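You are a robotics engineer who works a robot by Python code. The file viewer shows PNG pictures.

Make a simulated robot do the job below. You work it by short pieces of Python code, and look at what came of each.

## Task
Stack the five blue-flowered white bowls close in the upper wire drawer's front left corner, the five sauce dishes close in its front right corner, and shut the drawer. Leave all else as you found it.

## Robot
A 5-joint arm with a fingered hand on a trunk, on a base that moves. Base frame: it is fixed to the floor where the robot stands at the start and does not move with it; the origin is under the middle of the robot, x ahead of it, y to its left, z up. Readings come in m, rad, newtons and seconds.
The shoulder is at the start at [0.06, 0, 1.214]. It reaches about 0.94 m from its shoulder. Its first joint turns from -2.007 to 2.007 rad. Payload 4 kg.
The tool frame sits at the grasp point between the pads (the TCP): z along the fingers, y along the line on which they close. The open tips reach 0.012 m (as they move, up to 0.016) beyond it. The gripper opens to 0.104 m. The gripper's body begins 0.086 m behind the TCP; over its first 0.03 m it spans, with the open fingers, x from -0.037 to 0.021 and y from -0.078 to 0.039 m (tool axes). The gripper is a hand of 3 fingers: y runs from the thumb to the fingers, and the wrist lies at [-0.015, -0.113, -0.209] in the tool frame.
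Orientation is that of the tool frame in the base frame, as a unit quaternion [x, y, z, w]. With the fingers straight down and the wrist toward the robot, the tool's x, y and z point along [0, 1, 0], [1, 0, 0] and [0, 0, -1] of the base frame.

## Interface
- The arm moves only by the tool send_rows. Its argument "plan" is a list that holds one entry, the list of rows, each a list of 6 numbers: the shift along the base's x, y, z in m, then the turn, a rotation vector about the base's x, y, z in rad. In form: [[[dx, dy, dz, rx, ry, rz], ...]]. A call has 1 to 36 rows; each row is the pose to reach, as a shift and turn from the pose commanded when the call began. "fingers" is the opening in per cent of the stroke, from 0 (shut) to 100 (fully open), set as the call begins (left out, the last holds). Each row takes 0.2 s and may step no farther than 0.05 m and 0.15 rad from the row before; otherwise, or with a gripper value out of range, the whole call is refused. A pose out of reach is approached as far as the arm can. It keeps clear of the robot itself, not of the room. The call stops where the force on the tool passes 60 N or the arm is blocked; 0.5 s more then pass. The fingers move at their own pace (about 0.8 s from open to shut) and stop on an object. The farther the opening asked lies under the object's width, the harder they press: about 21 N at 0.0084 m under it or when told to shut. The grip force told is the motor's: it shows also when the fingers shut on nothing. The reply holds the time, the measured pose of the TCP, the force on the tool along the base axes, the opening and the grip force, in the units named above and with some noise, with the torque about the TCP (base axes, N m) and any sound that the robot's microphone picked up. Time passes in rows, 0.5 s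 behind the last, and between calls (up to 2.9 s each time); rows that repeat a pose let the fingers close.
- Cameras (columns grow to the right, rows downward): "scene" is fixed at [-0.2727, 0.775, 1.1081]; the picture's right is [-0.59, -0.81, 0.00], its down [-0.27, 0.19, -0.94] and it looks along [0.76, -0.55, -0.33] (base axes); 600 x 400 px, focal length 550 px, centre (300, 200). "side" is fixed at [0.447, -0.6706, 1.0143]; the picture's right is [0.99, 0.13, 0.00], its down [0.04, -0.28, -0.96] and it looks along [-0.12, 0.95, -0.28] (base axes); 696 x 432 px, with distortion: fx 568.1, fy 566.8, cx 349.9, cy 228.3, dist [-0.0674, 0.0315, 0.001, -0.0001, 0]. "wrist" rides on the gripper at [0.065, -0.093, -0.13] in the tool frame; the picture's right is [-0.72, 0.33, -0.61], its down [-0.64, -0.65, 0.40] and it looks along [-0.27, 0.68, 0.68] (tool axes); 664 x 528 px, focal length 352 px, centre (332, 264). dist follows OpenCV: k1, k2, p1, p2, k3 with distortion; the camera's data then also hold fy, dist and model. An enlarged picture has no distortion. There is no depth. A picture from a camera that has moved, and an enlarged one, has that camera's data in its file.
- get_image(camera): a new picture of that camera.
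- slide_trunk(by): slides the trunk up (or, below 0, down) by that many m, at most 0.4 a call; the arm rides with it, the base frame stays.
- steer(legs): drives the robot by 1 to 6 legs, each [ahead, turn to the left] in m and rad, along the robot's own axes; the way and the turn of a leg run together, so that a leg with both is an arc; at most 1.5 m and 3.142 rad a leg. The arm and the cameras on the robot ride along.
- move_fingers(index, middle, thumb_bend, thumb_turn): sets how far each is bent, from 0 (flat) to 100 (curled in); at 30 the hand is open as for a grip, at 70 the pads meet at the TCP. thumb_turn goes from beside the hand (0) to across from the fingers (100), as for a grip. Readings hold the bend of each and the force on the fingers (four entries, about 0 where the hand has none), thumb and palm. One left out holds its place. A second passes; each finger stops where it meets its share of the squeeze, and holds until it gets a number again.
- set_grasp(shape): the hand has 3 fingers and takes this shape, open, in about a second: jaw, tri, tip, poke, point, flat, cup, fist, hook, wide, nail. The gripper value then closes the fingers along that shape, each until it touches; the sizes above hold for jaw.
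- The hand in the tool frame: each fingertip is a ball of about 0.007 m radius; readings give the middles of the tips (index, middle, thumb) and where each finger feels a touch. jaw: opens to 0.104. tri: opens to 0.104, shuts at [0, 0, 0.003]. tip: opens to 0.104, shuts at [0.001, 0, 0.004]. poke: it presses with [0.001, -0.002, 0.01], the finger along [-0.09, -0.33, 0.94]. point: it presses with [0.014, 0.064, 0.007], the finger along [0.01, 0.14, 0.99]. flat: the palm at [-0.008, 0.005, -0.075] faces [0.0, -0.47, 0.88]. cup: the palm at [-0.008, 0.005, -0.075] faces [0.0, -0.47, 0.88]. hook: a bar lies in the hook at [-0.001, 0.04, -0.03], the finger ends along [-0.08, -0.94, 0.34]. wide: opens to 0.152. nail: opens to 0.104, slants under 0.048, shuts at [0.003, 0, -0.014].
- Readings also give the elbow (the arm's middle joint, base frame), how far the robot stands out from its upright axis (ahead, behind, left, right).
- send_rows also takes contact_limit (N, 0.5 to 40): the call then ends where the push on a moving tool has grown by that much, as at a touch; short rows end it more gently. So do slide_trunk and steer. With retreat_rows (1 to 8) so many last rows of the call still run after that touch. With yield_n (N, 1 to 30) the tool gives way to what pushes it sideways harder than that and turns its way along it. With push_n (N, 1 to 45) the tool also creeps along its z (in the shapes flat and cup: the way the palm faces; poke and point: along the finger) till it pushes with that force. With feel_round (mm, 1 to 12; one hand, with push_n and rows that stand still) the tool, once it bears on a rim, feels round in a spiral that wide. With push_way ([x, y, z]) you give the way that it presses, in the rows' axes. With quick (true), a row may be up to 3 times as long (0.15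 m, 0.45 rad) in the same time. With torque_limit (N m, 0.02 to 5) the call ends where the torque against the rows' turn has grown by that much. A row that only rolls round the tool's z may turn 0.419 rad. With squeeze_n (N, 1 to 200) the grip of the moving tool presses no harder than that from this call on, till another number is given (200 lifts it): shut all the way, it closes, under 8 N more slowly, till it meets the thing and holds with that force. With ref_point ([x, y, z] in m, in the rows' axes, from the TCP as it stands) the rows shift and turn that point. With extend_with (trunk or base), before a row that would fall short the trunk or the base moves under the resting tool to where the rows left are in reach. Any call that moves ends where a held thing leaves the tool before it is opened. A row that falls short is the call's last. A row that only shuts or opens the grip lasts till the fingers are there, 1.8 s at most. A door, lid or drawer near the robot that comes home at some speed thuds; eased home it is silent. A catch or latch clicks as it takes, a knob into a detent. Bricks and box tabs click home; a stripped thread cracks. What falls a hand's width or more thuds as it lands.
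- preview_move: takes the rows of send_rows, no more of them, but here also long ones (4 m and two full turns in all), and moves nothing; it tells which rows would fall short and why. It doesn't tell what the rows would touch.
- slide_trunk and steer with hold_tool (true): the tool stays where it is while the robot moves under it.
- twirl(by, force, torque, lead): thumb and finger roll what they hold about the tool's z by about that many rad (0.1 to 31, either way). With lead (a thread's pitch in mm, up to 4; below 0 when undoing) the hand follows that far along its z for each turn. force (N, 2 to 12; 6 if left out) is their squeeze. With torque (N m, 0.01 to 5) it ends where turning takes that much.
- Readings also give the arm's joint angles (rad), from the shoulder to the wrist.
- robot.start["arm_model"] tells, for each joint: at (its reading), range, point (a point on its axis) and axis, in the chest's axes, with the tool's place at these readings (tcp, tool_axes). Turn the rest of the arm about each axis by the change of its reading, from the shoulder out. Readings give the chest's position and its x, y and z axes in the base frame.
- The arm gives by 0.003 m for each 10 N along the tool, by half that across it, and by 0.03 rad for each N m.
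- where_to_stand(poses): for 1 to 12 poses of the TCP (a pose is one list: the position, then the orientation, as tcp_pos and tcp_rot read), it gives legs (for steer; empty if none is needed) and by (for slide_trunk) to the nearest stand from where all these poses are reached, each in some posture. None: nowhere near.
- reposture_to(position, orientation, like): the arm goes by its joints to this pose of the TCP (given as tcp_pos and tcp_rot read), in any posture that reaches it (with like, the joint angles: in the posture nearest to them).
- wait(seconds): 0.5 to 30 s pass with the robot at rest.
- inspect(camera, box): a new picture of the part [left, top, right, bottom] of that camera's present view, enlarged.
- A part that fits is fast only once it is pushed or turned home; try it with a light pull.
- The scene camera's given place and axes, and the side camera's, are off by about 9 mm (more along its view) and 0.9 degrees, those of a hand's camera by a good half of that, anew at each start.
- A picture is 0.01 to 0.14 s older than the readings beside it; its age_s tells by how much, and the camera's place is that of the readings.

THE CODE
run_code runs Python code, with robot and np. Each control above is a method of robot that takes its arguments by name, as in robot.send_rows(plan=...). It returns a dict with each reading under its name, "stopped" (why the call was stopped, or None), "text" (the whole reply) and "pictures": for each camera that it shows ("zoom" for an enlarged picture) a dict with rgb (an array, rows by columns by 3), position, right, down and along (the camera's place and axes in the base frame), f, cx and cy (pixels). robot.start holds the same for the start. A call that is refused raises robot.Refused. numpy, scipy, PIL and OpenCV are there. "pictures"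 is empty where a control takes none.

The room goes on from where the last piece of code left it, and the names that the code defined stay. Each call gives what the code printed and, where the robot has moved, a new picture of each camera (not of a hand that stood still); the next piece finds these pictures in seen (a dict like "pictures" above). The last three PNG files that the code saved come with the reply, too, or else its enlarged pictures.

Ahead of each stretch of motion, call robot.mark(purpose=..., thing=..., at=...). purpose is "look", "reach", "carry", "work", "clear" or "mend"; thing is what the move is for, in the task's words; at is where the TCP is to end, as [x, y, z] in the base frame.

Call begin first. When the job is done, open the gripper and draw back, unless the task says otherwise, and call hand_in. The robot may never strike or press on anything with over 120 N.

Request:
begin()

```text
The code runs in /workdir/runs/start0.
clock: 0.0
tcp_pos: [0.3083, -0.1402, 0.747]
tcp_rot: [0.858, 0.452, 0.133, 0.206]
force: [0.3, -0.3, 0.1]
torque: [0.0, -0.02, 0.0]
width: 0.1035
grip_force: 0.0
shape: jaw
bend: [30.0, 30.0, 30.0, 97.0]
finger forces: [0.0, 0.0, 0.0, 0.0, 0.0, 0.0]
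fingertips: [[0.0061, 0.0579, 0.0024], [-0.0112, 0.0593, 0.0045], [0.0, -0.0589, 0.0019]]
joint angles: [0.571, 1.7, 0.0, 2.313, 0.0, -2.011, 0.047]
elbow: [0.3394, -0.1786, 1.1333]
trunk travel left (down, up): [-0.727, 0.263]
robot x, y, heading: [0.0003, -0.0021, -0.001]
stands out: [0.424, 0.286, 0.326, 0.326]
chest position: [-0.0007, -0.0005, 1.2141]
chest axes: [[1.0, 0.0, 0.0], [0.0, 1.0, 0.0], [0.0, 0.0, 1.0]]
at 0 s; pictures: scene, wrist, side
```

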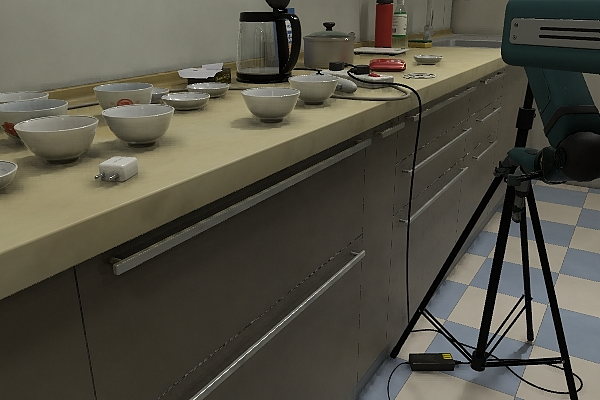

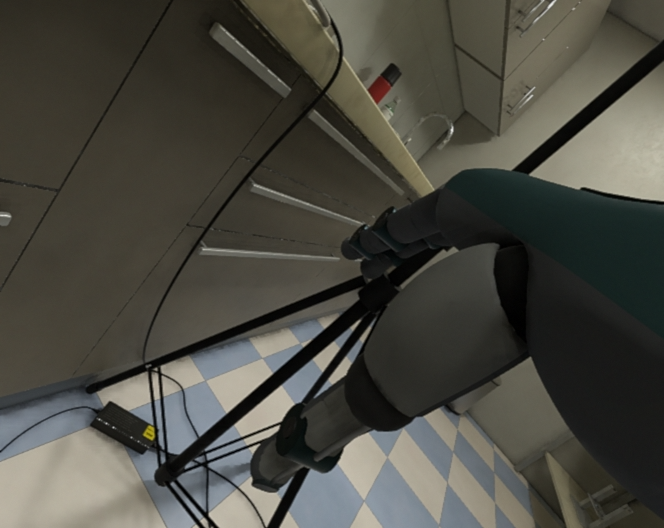

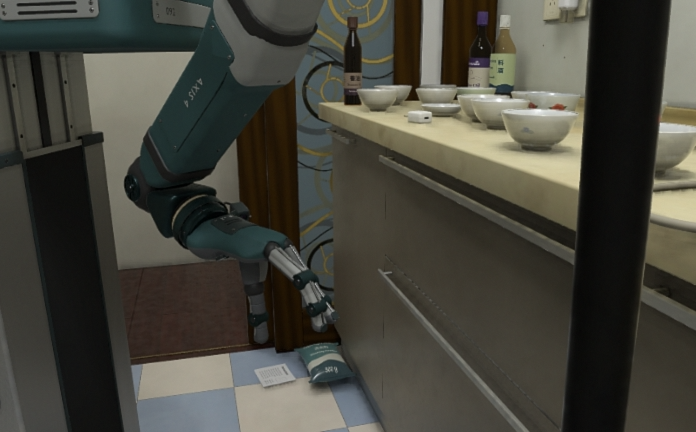

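```python
import json, pprint
for k,v in robot.start.items():
    if k!='pictures': print(k, ':', v)
for k,p in robot.start['pictures'].items():
    print(k, {a:b for a,b in p.items() if a!='rgb'})
import os; print(os.listdir('.'))
r=robot.inspect(camera='scene', box=[0,40,300,240])
r=robot.inspect(camera='scene', box=[150,0,450,200])
r=robot.inspect(camera='side', box=[330,0,696,230])
```

```text
stopped : None
text : clock: 0.0
tcp_pos: [0.3083, -0.1402, 0.747]
tcp_rot: [0.858, 0.452, 0.133, 0.206]
force: [0.3, -0.3, 0.1]
torque: [0.0, -0.02, 0.0]
width: 0.1035
grip_force: 0.0
shape: jaw
bend: [30.0, 30.0, 30.0, 97.0]
finger forces: [0.0, 0.0, 0.0, 0.0, 0.0, 0.0]
fingertips: [[0.0061, 0.0579, 0.0024], [-0.0112, 0.0593, 0.0045], [0.0, -0.0589, 0.0019]]
joint angles: [0.571, 1.7, 0.0, 2.313, 0.0, -2.011, 0.047]
elbow: [0.3394, -0.1786, 1.1333]
trunk travel left (down, up): [-0.727, 0.263]
robot x, y, heading: [0.0003, -0.0021, -0.001]
stands out: [0.424, 0.286, 0.326, 0.326]
chest position: [-0.0007, -0.0005, 1.2141]
chest axes: [[1.0, 0.0, 0.0], [0.0, 1.0, 0.0], [0.0, 0.0, 1.0]]
clock : 0.0
tcp_pos : [0.3083, -0.1402, 0.747]
tcp_rot : [0.858, 0.452, 0.133, 0.206]
force : [0.3, -0.3, 0.1]
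torque : [0.0, -0.02, 0.0]
width : 0.1035
grip_force : 0.0
shape : jaw
bend : [30.0, 30.0, 30.0, 97.0]
finger forces : [0.0, 0.0, 0.0, 0.0, 0.0, 0.0]
fingertips : [[0.0061, 0.0579, 0.0024], [-0.0112, 0.0593, 0.0045], [0.0, -0.0589, 0.0019]]
joint angles : [0.571, 1.7, 0.0, 2.313, 0.0, -2.011, 0.047]
elbow : [0.3394, -0.1786, 1.1333]
trunk travel left (down, up) : [-0.727, 0.263]
robot x, y, heading : [0.0003, -0.0021, -0.001]
stands out : [0.424, 0.286, 0.326, 0.326]
chest position : [-0.0007, -0.0005, 1.2141]
chest axes : [[1.0, 0.0, 0.0], [0.0, 1.0, 0.0], [0.0, 0.0, 1.0]]
arm_model : {'at': [0.57002, 1.69908, 0.0, 2.31186, 0.0, -2.0101, 0.04643], 'range': [[-1.95477, 1.95477], [-0.31416, 2.70526], [0.0, 0.0], [0.03491, 2.56563], [0.0, 0.0], [-2.00713, 2.00713], [-3.00197, 3.00197]], 'point': [[0.06, 0.0, -0.0999], [0.06, 0.0, 0.0001], [0.145, -0.0545, -0.013], [0.3393, -0.1791, -0.0804], [0.2866, -0.1453, -0.1822], [0.1315, -0.0459, -0.3378], [0.1851, -0.0802, -0.367]], 'axis': [[0.0, 0.0, -1.0], [0.5397, 0.8419, 0.0], [0.0, 0.0, 0.0], [0.5397, 0.8419, 0.0], [0.0, 0.0, 0.0], [0.5397, 0.8419, 0.0], [0.7652, -0.4905, -0.417]], 'slides': [False, False, False, False, False, False, False], 'tcp': [0.3085, -0.1395, -0.4674], 'tool_axes': [[0.5554, 0.8305, 0.0422], [0.7205, -0.506, 0.4741], [0.4151, -0.2329, -0.8794]]}
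scene {'position': array([-0.2727,  0.775 ,  1.1081]), 'right': array([-0.5861, -0.8103,  0.    ]), 'down': array([-0.2683,  0.1941, -0.9436]), 'along': array([ 0.7646, -0.553 , -0.3312]), 'f': 549.5, 'cx': 300.0, 'cy': 200.0, 'age_s': 0.02}
wrist {'position': array([ 0.2224, -0.0077,  0.8188]), 'right': array([-0.4207, -0.6196,  0.6627]), 'down': array([-0.6581, -0.2943, -0.693 ]), 'along': array([ 0.6244, -0.7277, -0.284 ]), 'f': 352.1, 'cx': 332.0, 'cy': 264.0, 'age_s': 0.029}
side {'position': array([ 0.447 , -0.6706,  1.0143]), 'right': array([0.9918, 0.1278, 0.    ]), 'down': array([ 0.0357, -0.2766, -0.9603]), 'along': array([-0.1227,  0.9524, -0.2789]), 'f': 568.1, 'cx': 349.9, 'cy': 228.3, 'fy': 566.8, 'dist': array([-0.0674,  0.0315,  0.001 , -0.0001,  0.    ]), 'model': 'radial', 'age_s': 0.017}
['now.json', '.link', '.new', '.mark', '.shown', 'printed.txt', 'pics']
at 0 s; pictures: 002_zoom.png, 003_zoom.png, 004_zoom.png
```

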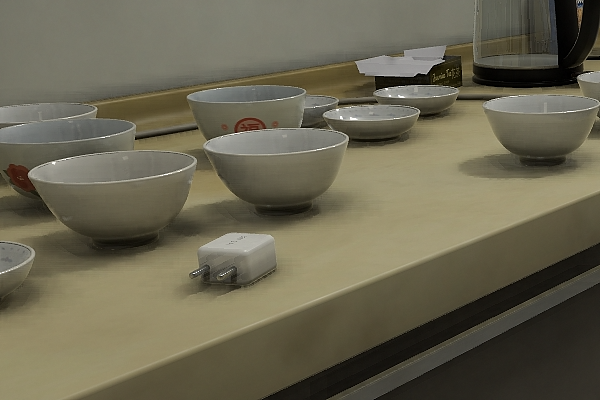

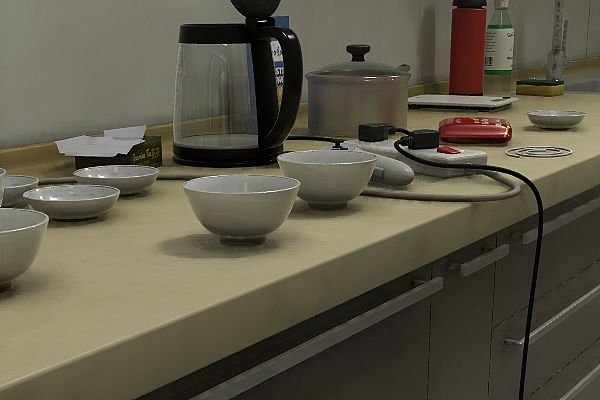

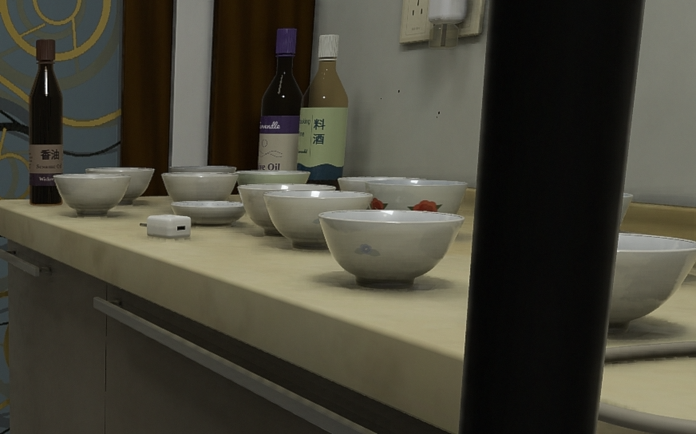

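```python
import numpy as np, cv2
from scipy.spatial.transform import Rotation as R
from PIL import Image
np.set_printoptions(precision=4, suppress=True, linewidth=160)
S0=robot.start['pictures']
def ray(c,u,v):
    fy=c.get('fy',c['f'])
    if 'dist' in c and c['dist'] is not None and np.any(c['dist']):
        K=np.array([[c['f'],0,c['cx']],[0,fy,c['cy']],[0,0,1.]])
        x,y=cv2.undistortPoints(np.array([[[u,v]]],float),K,np.array(c['dist'],float))[0,0]
    else:
        x=(u-c['cx'])/c['f']; y=(v-c['cy'])/fy
    d=x*np.array(c['right'])+y*np.array(c['down'])+np.array(c['along'])
    return np.array(c['position'],float), d/np.linalg.norm(d)
def proj(c,P):
    P=np.atleast_2d(P)-np.array(c['position'])
    X=P@np.array(c['right']);Y=P@np.array(c['down']);Z=P@np.array(c['along'])
    x=X/Z;y=Y/Z
    if 'dist' in c and c['dist'] is not None and np.any(c['dist']):
        k1,k2,p1,p2,k3=c['dist']; r2=x*x+y*y; s=1+k1*r2+k2*r2**2+k3*r2**3
        x,y=x*s+2*p1*x*y+p2*(r2+2*x*x), y*s+p1*(r2+2*y*y)+2*p2*x*y
    return np.stack([c['f']*x+c['cx'], c.get('fy',c['f'])*y+c['cy']],1)
def onz(c,u,v,z):
    o,d=ray(c,u,v); return o+d*(z-o[2])/d[2]
def onx(c,u,v,x):
    o,d=ray(c,u,v); return o+d*(x-o[0])/d[0]
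def tri(*obs):
    A=np.zeros((3,3));b=np.zeros(3);rs=[]
    for c,u,v in obs:
        o,d=ray(c,u,v);M=np.eye(3)-np.outer(d,d);A+=M;b+=M@o;rs.append((o,M))
    p=np.linalg.solve(A,b)
    return p,[round(float(np.linalg.norm(M@(p-o))),4) for o,M in rs]
sc=S0['scene'];sd=S0['side'];wr=S0['wrist']
print('upper handle left end',tri((sc,117,268),(sd,381,159)))
print('lower handle right end', tri((sc,364,254),(wr,10,218)))
print('upper handle right end', tri((sc,369,142),(wr,10,218)))
print('charger',tri((sc,119,163),(sd,420,113)))
print('bowl near rim centre',tri((sc,271,92),(sd,539,113)))
Z={}
def zoom(cam,box,name=None):
    r=robot.inspect(camera=cam,box=box); p=r['pictures']['zoom']
    if name: Z[name]=p
    return p
p=zoom('side',[340,60,480,150],'sd1'); print({a:b for a,b in p.items() if a!='rgb'}, p['rgb'].shape)
p=zoom('side',[460,65,600,155],'sd2')
p=zoom('side',[580,80,696,200],'sd3')
```

```text
upper handle left end (array([0.3534, 0.6003, 0.8068]), [0.0013, 0.0013])
lower handle right end (array([ 0.6026, -0.0494,  0.5479]), [0.0054, 0.0054])
upper handle right end (array([0.438 , 0.013 , 0.7827]), [0.1051, 0.1051])
charger (array([0.4382, 0.5572, 0.9142]), [0.0011, 0.0011])
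bowl near rim centre (array([0.6161, 0.1997, 0.9511]), [0.0042, 0.0042])
{'position': array([ 0.447 , -0.6706,  1.0143]), 'right': array([0.9918, 0.1278, 0.    ]), 'down': array([ 0.0357, -0.2766, -0.9603]), 'along': array([-0.1227,  0.9524, -0.2789]), 'f': 2687.3, 'cx': 60.7, 'cy': 805.9, 'age_s': 0.017} (434, 696, 3)
at 0 s; pictures: 005_zoom.png, 006_zoom.png, 007_zoom.png
```

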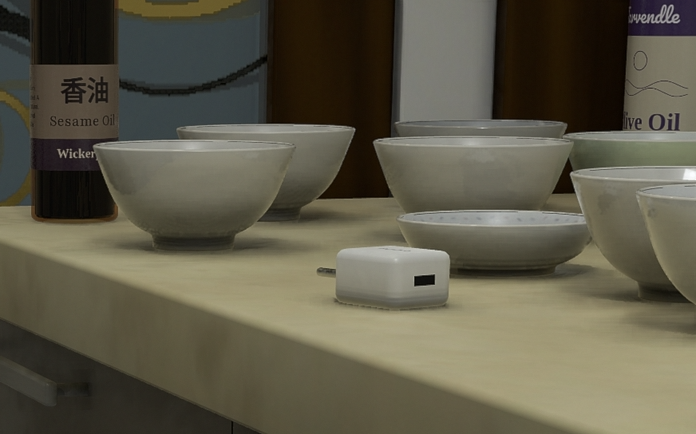

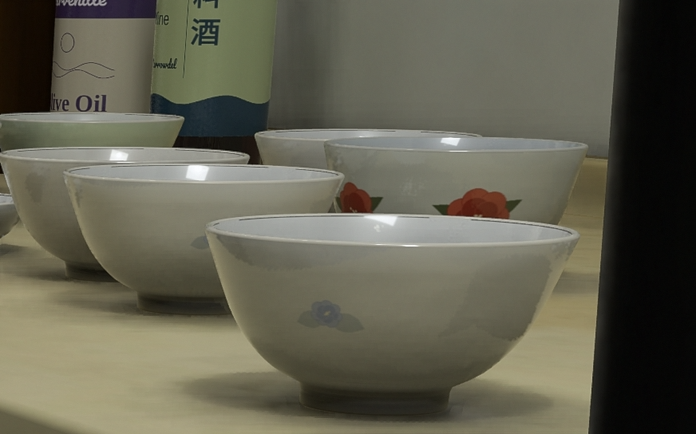

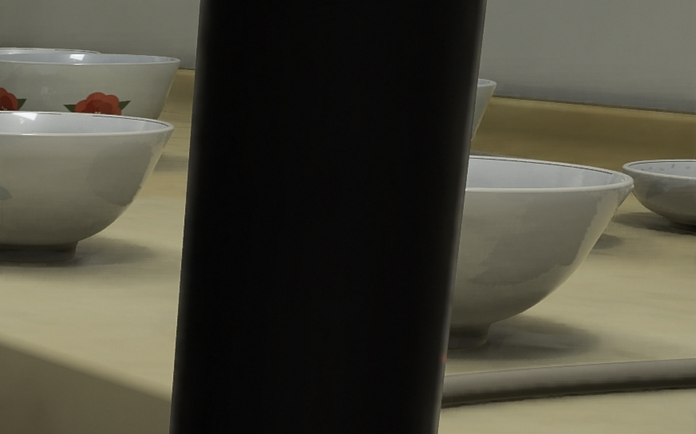

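```python
p=zoom('scene',[0,80,120,200],'sc1')
p=zoom('scene',[80,65,240,165],'sc2')
p=zoom('scene',[230,55,350,135],'sc3')
```

```text
at 0 s; pictures: 008_zoom.png, 009_zoom.png, 010_zoom.png
```

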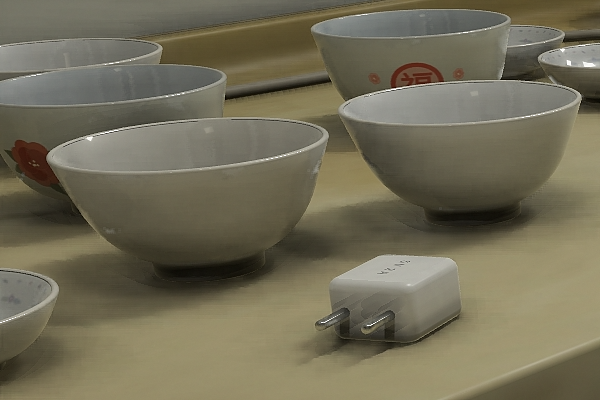

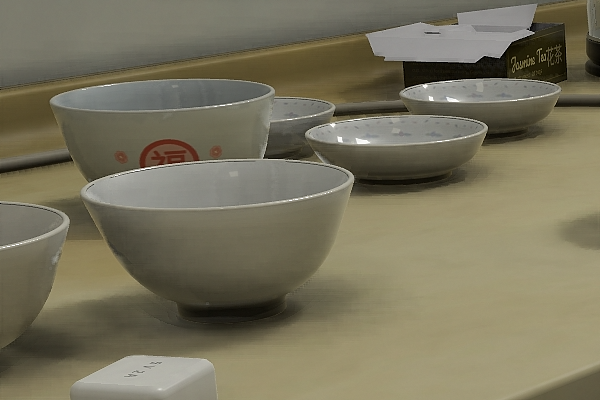

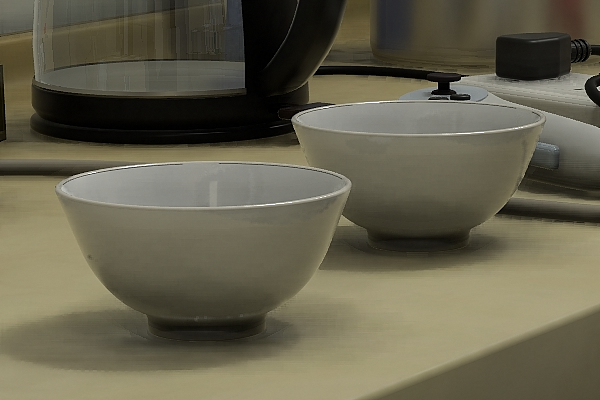

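```python
p=zoom('scene',[340,10,520,130],'sc4')
p=zoom('scene',[330,160,600,400],'sc5')
p=zoom('scene',[60,120,420,400],'sc6')
```

```text
at 0 s; pictures: 011_zoom.png, 012_zoom.png, 013_zoom.png
```

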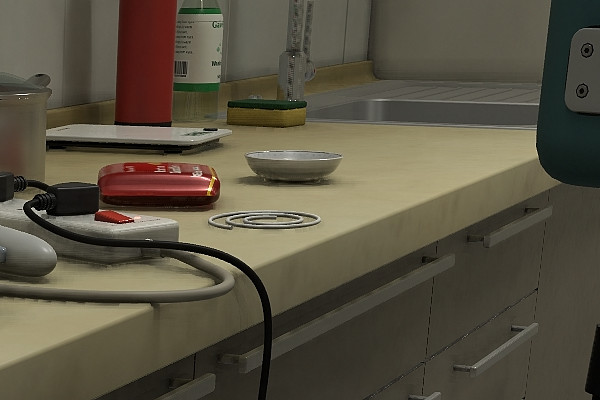

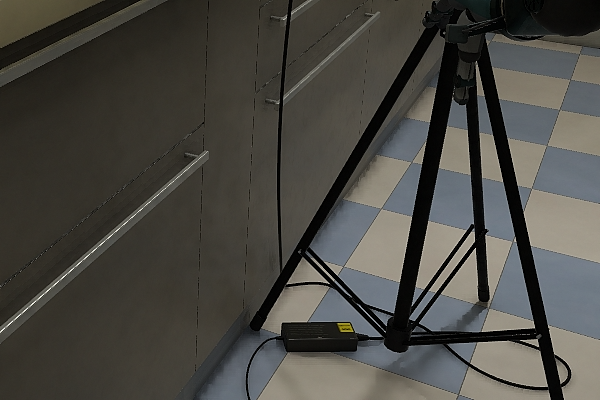

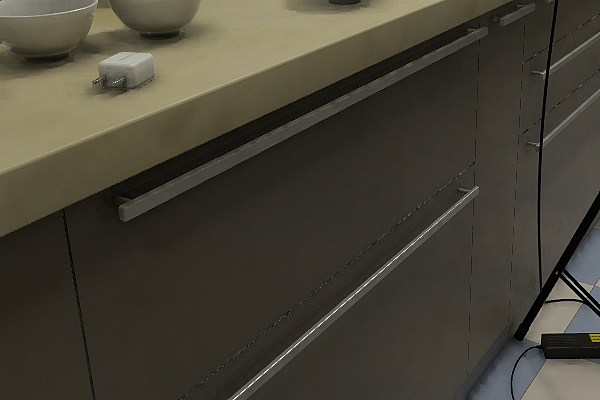

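```python
print('foot1',onz(sc,394,357,0.01), tri((sc,394,356),(wr,90,389)))
print('foot2',onz(sc,531,341,0.01))
print('hub low',tri((sc,478,362),(wr,164,476)))
print('hub up',tri((sc,517,180),(wr,378,292)))
print('brick',onz(sc,431,360,0.03),onz(wr,125,428,0.03))
print('leg3 brace joint',onz(sc,562,360,0.2))
print('cable',onz(sc,582,385,0.0),onz(sc,545,392,0.0),onz(sc,388,395,0.0))
# counter edge
for u,v in [(0,268),(100,228),(200,187),(300,147),(400,105),(500,58)]:
    print('edge sc',onz(sc,u,v,0.895))
for u,v in [(321,104),(400,133),(500,166),(578,191)]:
    print('edge sd',onz(sd,u,v,0.895))
print('handle right end', onz(sc,369,142,0.807))
print('lower handle left', onz(sd,381,270,0.55))
def fitrim(c,uL,vL,uR,vR,z):
    a=onz(c,uL,vL,z);b=onz(c,uR,vR,z);return (a+b)/2,np.linalg.norm(a-b)
for n,(c,a) in dict(A=(Z['sc1'],(47,158,328,135)),B=(Z['sc1'],(339,110,581,97)),C=(Z['sc3'],(55,189,352,184)),D=(Z['sc3'],(291,120,546,119))).items():
    print(n,fitrim(c,*a,0.951))
for n,(c,a) in dict(d2=(Z['sc2'],(304,134,488,127)),d3=(Z['sc2'],(399,94,561,89)),d5=(Z['sc4'],(244,155,343,156))).items():
    print(n,fitrim(c,*a,0.918))
```

```text
foot1 [ 0.8014 -0.3877  0.01  ] (array([ 0.7277, -0.3089,  0.0879]), [0.001, 0.001])
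foot2 [ 0.588  -0.8412  0.01  ]
hub low (array([ 0.4981, -0.4017,  0.1619]), [0.0014, 0.0014])
hub up (array([ 0.6109, -0.645 ,  0.6272]), [0.0065, 0.0065])
brick [ 0.7001 -0.452   0.03  ] [ 0.6698 -0.4039  0.03  ]
leg3 brace joint [ 0.3373 -0.548   0.2   ]
cable [ 0.3651 -0.7679  0.    ] [ 0.4139 -0.6442  0.    ] [ 0.6848 -0.2463  0.    ]
edge sc [0.2274 0.7338 0.895 ]
edge sc [0.2691 0.6356 0.895 ]
edge sc [0.3328 0.492  0.895 ]
edge sc [0.4286 0.2678 0.895 ]
edge sc [ 0.6203 -0.1557  0.895 ]
edge sc [ 1.2412 -1.4158  0.895 ]
edge sd [0.1265 1.11   0.895 ]
edge sd [0.4052 0.36   0.895 ]
edge sd [0.5416 0.032  0.895 ]
edge sd [ 0.6011 -0.1027  0.895 ]
handle right end [ 0.6625 -0.1029  0.807 ]
lower handle left [0.3597 0.5766 0.55  ]
A (array([0.5585, 0.6008, 0.951 ]), np.float64(0.11112852519415783))
B (array([0.5904, 0.4698, 0.951 ]), np.float64(0.11221470261849611))
C (array([0.6385, 0.1863, 0.951 ]), np.float64(0.11621979095272435))
D (array([ 0.7586, -0.0102,  0.951 ]), np.float64(0.118458817533822))
d2 (array([0.8886, 0.2529, 0.918 ]), np.float64(0.10881039072933624))
d3 (array([1.0153, 0.1327, 0.918 ]), np.float64(0.10924505408768652))
d5 (array([ 1.2874, -0.9959,  0.918 ]), np.float64(0.11851478567693714))
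at 0 s; pictures: none, as the robot has not moved
```

```python
p=zoom('wrist',[0,300,300,528],'w1')
p=zoom('wrist',[400,330,664,528],'w2')
p=zoom('wrist',[170,0,520,280],'w3')
```

```text
at 0 s; pictures: 014_zoom.png, 015_zoom.png, 016_zoom.png
```

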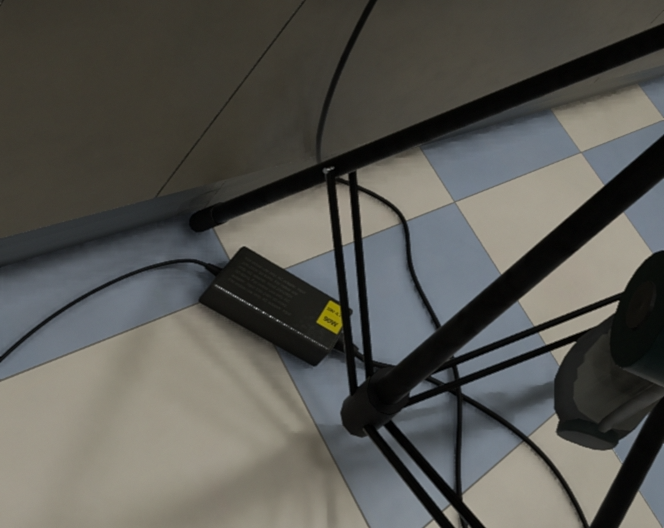

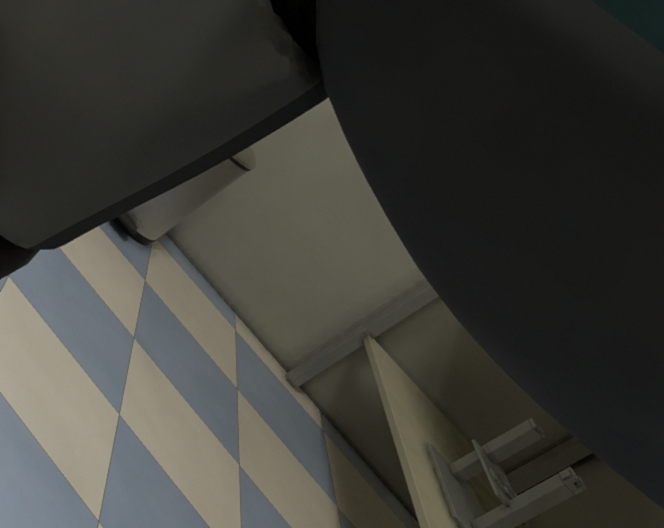

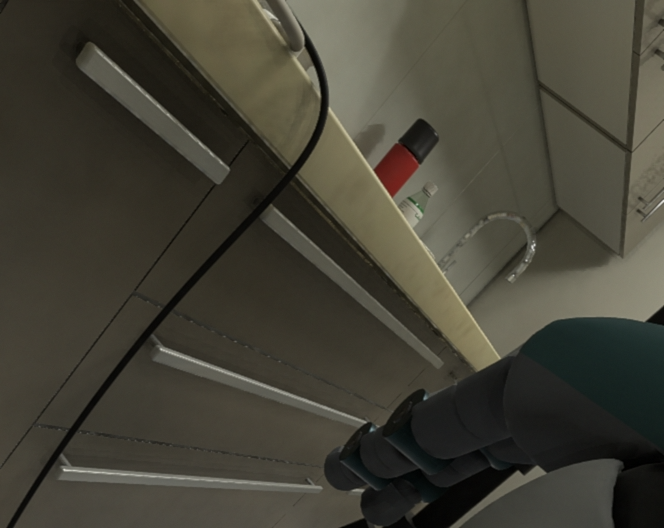

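```python
p=zoom('side',[0,200,400,432],'sd4')
p=zoom('side',[180,170,360,360],'sd5')
p=zoom('side',[310,110,470,310],'sd6')
```

```text
at 0 s; pictures: 017_zoom.png, 018_zoom.png, 019_zoom.png
```

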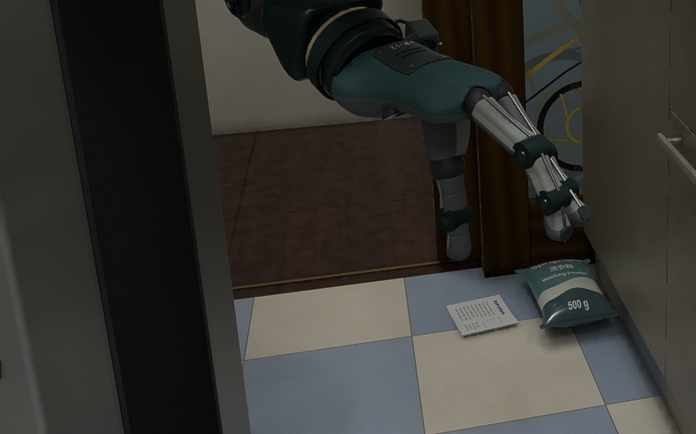

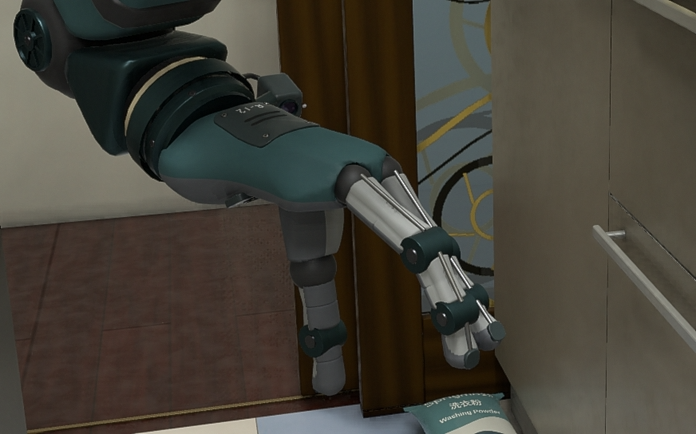

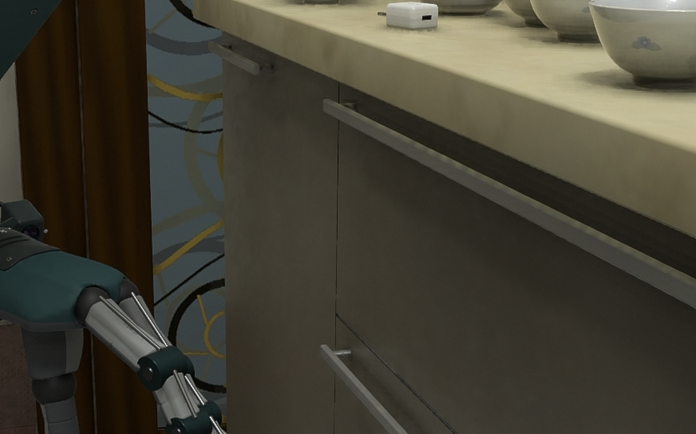

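```python
def warp(c,origin,ex,ey,nx,ny,res):
    i,j=np.meshgrid(np.arange(nx),np.arange(ny))
    P=np.array(origin)+(i.ravel()[:,None]+.5)*res*np.array(ex)+(j.ravel()[:,None]+.5)*res*np.array(ey)
    uv=proj(c,P); zz=(P-c['position'])@c['along']
    xx=((P-c['position'])@c['right'])/zz
    uv[(zz<0.02)|(np.abs(xx)>1.3)]=-100
    return cv2.remap(c['rgb'],(uv[:,0]-.5).reshape(ny,nx).astype(np.float32),(uv[:,1]-.5).reshape(ny,nx).astype(np.float32),cv2.INTER_LINEAR)
def gridimg(im,origin,res,step=0.5):
    # image: up = +x, left = +y
    im=im.copy();ny,nx=im.shape[:2]
    for y in np.arange(np.ceil((origin[1]-nx*res)/step)*step,origin[1],step):
        u=int((origin[1]-y)/res);cv2.line(im,(u,0),(u,ny),(255,255,0),1);cv2.putText(im,'%.2f'%y,(u+2,12),0,0.4,(255,255,0),1)
    for x in np.arange(np.ceil((origin[0]-ny*res)/step)*step,origin[0],step):
        v=int((origin[0]-x)/res);cv2.line(im,(0,v),(nx,v),(255,255,0),1);cv2.putText(im,'%.2f'%x,(2,v-2),0,0.4,(255,255,0),1)
    return im
o=(1.7,2.0,0)
ims=[gridimg(warp(c,o,(0,-1,0),(-1,0,0),1000,600,0.005),o,0.005) for c in (sc,wr,sd)]
for i,m in enumerate(ims): Image.fromarray(m).save(f'floor{i}.png')
```

```text
at 0 s; pictures: floor0.png, floor1.png, floor2.png
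```

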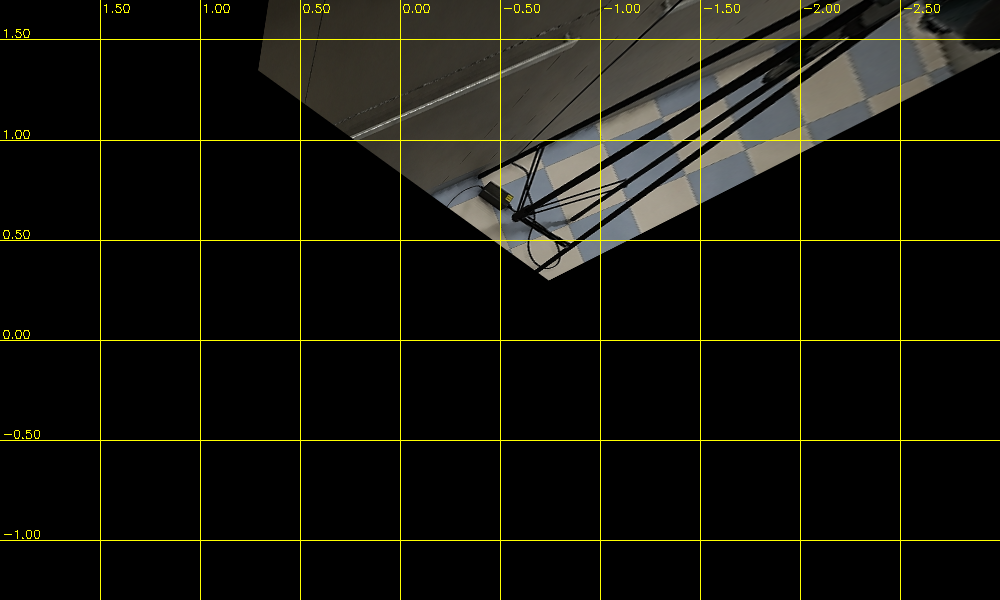

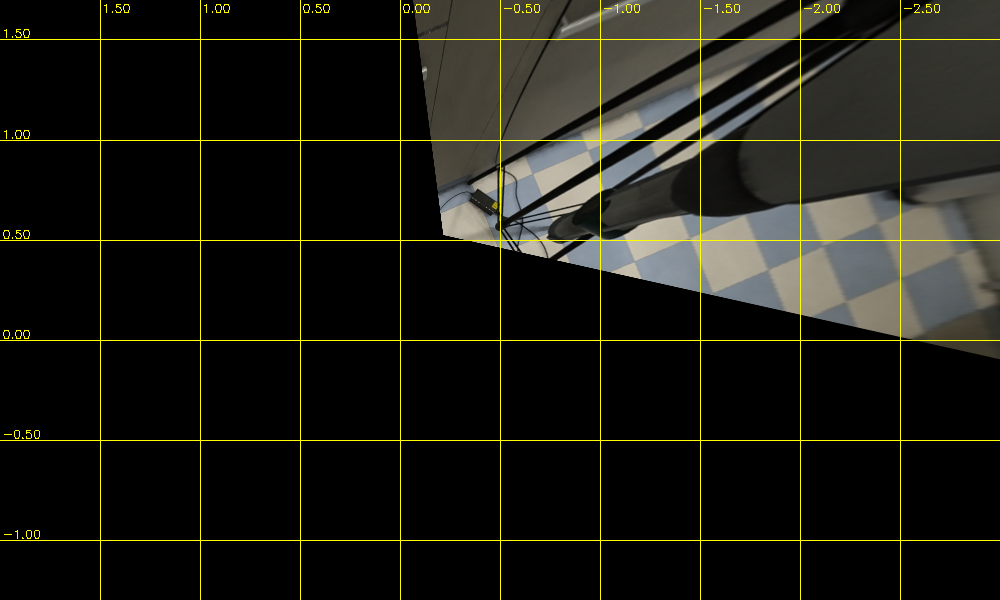

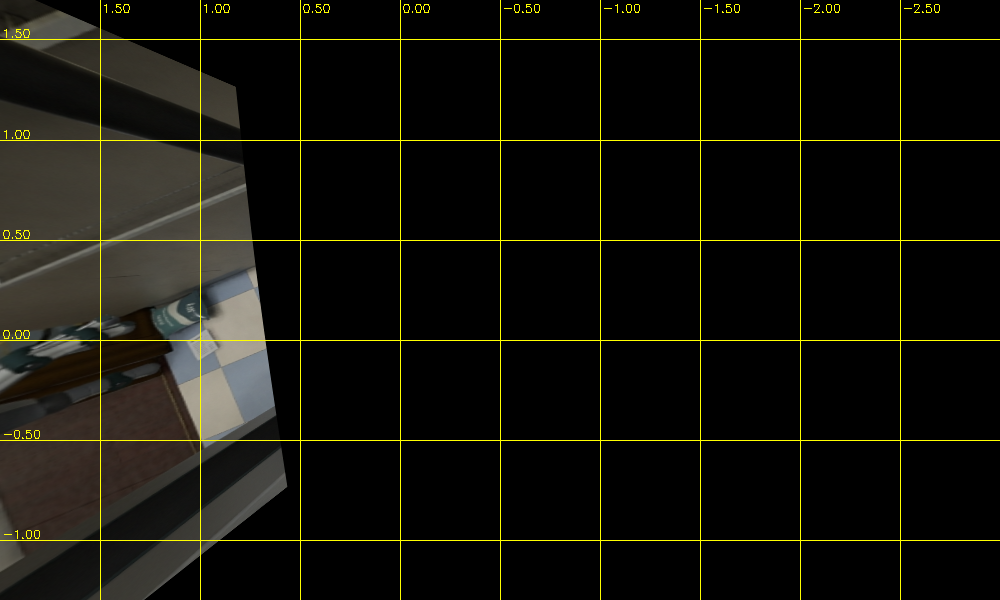

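```python
def refine(c,pts,win=5):
    g=cv2.cvtColor(c['rgb'],cv2.COLOR_RGB2GRAY).astype(np.float32)
    rb=(c['rgb'][...,0].astype(np.float32)-c['rgb'][...,2].astype(np.float32))
    p=np.array(pts,np.float32).reshape(-1,1,2)-.5
    cv2.cornerSubPix(cv2.GaussianBlur(rb,(0,0),1.0),p,(win,win),(-1,-1),(3,50,0.001))
    return p.reshape(-1,2)+.5
th0=0.40
def cf(P,th=None):
    th=th0 if th is None else th
    P=np.asarray(P);c,s=np.cos(th),np.sin(th)
    return np.stack([c*P[...,0]+s*P[...,1],-s*P[...,0]+c*P[...,1],P[...,2]],-1)
T={'sc5':[(381,208),(412,163),(534,189),(548,146),(514,241),(342,266),(489,306),(460,393),(562,109),(572,79)],
   'w1':[(455,203),(583,152),(421,147),(555,112)],
   'w2':[(119,412),(135,339),(145,280),(238,386),(240,465),(100,521)],
   'sd4':[(412,335),(606,405)]}
TR={}
for k,pts in T.items():
    q=refine(Z[k],pts);TR[k]=q
    for a,b in zip(pts,q): print(k,a,b,cf(onz(Z[k],*b,0)))
def crop(c,box,s=3,name='crop.png',pts=None,gain=1.0,step=20):
    x0,y0,x1,y1=box
    im=cv2.resize(c['rgb'][y0:y1,x0:x1],None,fx=s,fy=s,interpolation=cv2.INTER_CUBIC)
    im=np.clip(im.astype(float)*gain,0,255).astype(np.uint8).copy()
    for x in range((x0//step+1)*step,x1,step):
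        cv2.line(im,(int((x-x0)*s),0),(int((x-x0)*s),6),(255,255,0),1);cv2.putText(im,str(x),(int((x-x0)*s)-10,17),0,0.35,(255,255,0),1)
    for y in range((y0//step+1)*step,y1,step):
        cv2.line(im,(0,int((y-y0)*s)),(6,int((y-y0)*s)),(255,255,0),1);cv2.putText(im,str(y),(8,int((y-y0)*s)+4),0,0.35,(255,255,0),1)
    if pts is not None:
        for u,v in pts: cv2.circle(im,(int(round((u-x0)*s)),int(round((v-y0)*s))),2,(255,0,0),-1)
    Image.fromarray(im).save(name)
st=robot.start
Rt=R.from_quat(st['tcp_rot']).as_matrix()
tips=np.array(st['tcp_pos'])+np.array(st['fingertips'])@Rt.T
print(tips, proj(Z['sd5'],tips), proj(wr,tips), proj(sc,tips))
crop(Z['sd5'],(280,270,540,420),3,'c1.png',proj(Z['sd5'],tips),1.5)
p=zoom('scene',[490,130,580,250],'sc7')
crop(Z['sc7'],(150,0,450,400),2,'c2.png',proj(Z['sc7'],tips),2.0)
crop(wr,(220,200,420,510),3,'c3.png',proj(wr,tips),2.0)
```

```text
sc5 (381, 208) [381.4313 208.8991] [ 0.5131 -1.3194  0.    ]
sc5 (412, 163) [411.9996 162.4253] [ 0.5135 -1.6394  0.    ]
sc5 (534, 189) [531.8259 188.8719] [ 0.2026 -1.6373  0.    ]
sc5 (548, 146) [547.2485 145.697 ] [ 0.202  -1.9615  0.    ]
sc5 (514, 241) [512.8027 241.6125] [ 0.2035 -1.3175  0.    ]
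sc5 (342, 266) [343.7332 266.745 ] [ 0.5121 -1.0012  0.    ]
sc5 (489, 306) [489.5766 308.2513] [ 0.203 -1.     0.   ]
sc5 (460, 393) [458.4153 394.6766] [ 0.2041 -0.6843  0.    ]
sc5 (562, 109) [559.7402 109.9538] [ 0.2022 -2.2876  0.    ]
sc5 (572, 79) [570.7747  79.8966] [ 0.2007 -2.6166  0.    ]
w1 (455, 203) [454.7731 202.0407] [ 0.5054 -0.9346  0.    ]
w1 (583, 152) [581.1921 152.5496] [ 0.5053 -1.2355  0.    ]
w1 (421, 147) [421. 147.] [ 0.6013 -0.9369  0.    ]
w1 (555, 112) [555. 112.] [ 0.5943 -1.2422  0.    ]
w2 (119, 412) [119.1285 414.0073] [-0.3941 -1.8322  0.    ]
w2 (135, 339) [134.0075 337.9898] [-0.3943 -2.1306  0.    ]
w2 (145, 280) [145.0255 280.723 ] [-0.394  -2.4289  0.    ]
w2 (238, 386) [237.164  388.9159] [-0.6927 -2.4275  0.    ]
w2 (240, 465) [239.563  465.3037] [-0.6937 -2.1293  0.    ]
w2 (100, 521) [ 98.9058 521.4384] [-0.3953 -1.5328  0.    ]
sd4 (412, 335) [411.8917 335.9775] [0.2223 0.8773 0.    ]
sd4 (606, 405) [605.5213 405.0091] [0.5227 0.5719 0.    ]
[[ 0.3544 -0.165   0.7726]
 [ 0.3467 -0.1806  0.7706]
 [ 0.2667 -0.1108  0.7174]] [[467.75   337.3112]
 [443.5109 356.0575]
 [314.0856 382.4766]] [[350.9611 249.7238]
 [369.2128 268.0277]
 [273.3011 455.4198]] [[495.0534 183.1286]
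 [502.932  183.604 ]
 [513.9372 227.6894]]
at 0 s; pictures: c1.png, c2.png, c3.png
```

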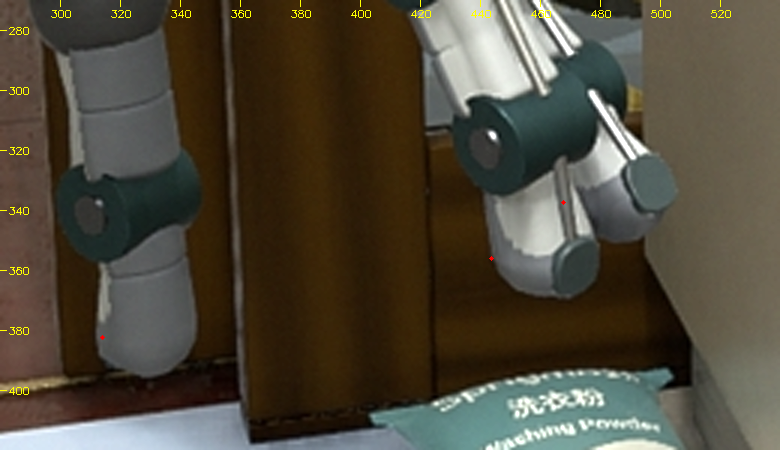

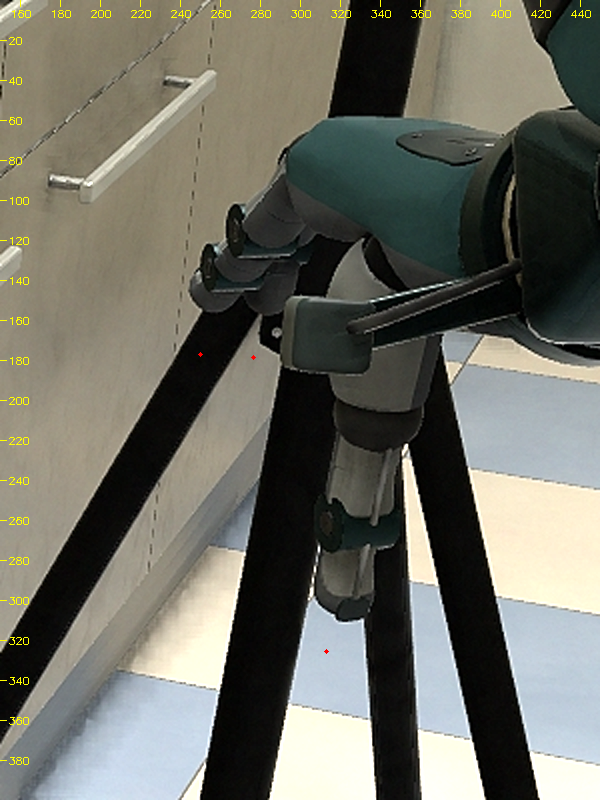

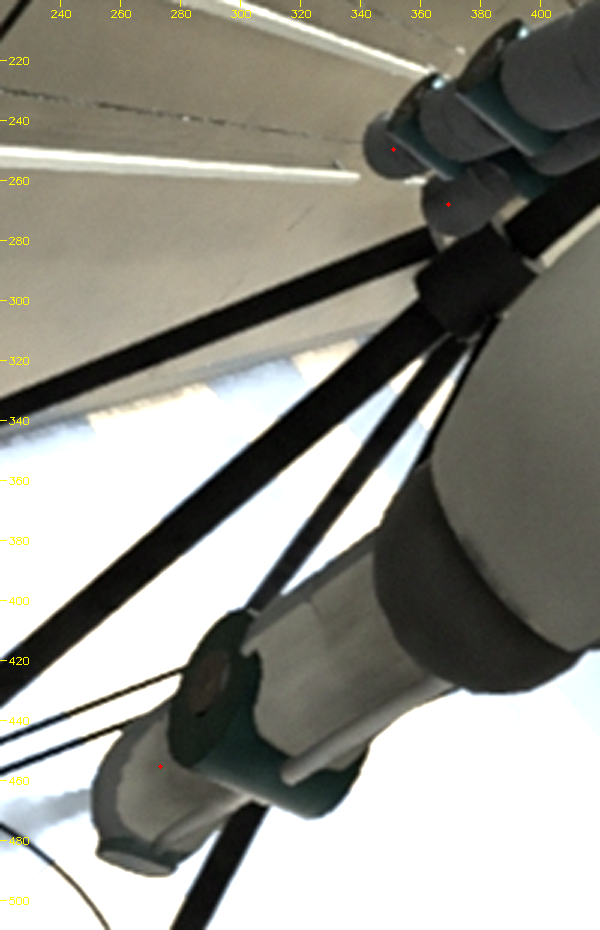

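```python
p=zoom('scene',[90,235,190,300],'sc8')
p=zoom('scene',[320,115,420,180],'sc9')
p=zoom('scene',[310,220,410,285],'sc10')
p=zoom('side',[360,135,470,205],'sd7')
p=zoom('side',[360,245,470,315],'sd8')
p=zoom('wrist',[0,160,110,250],'w4')
def g(k,gain=1.6):
    im=np.clip(Z[k]['rgb'].astype(float)*gain,0,255).astype(np.uint8)
    return im
def stack(keys,name,gain=1.6):
    ims=[g(k,gain) for k in keys];h=max(i.shape[0] for i in ims);W=700
    out=np.zeros((h,W*len(ims),3),np.uint8)
    for n,i in enumerate(ims): out[:i.shape[0],n*W:n*W+i.shape[1]]=i
    Image.fromarray(out).save(name)
stack(['sc8','sc9'],'a.png');stack(['sc10','sd7'],'b.png');stack(['sd8','w4'],'c.png')
```

```text
at 0 s; pictures: a.png, b.png, c.png
```

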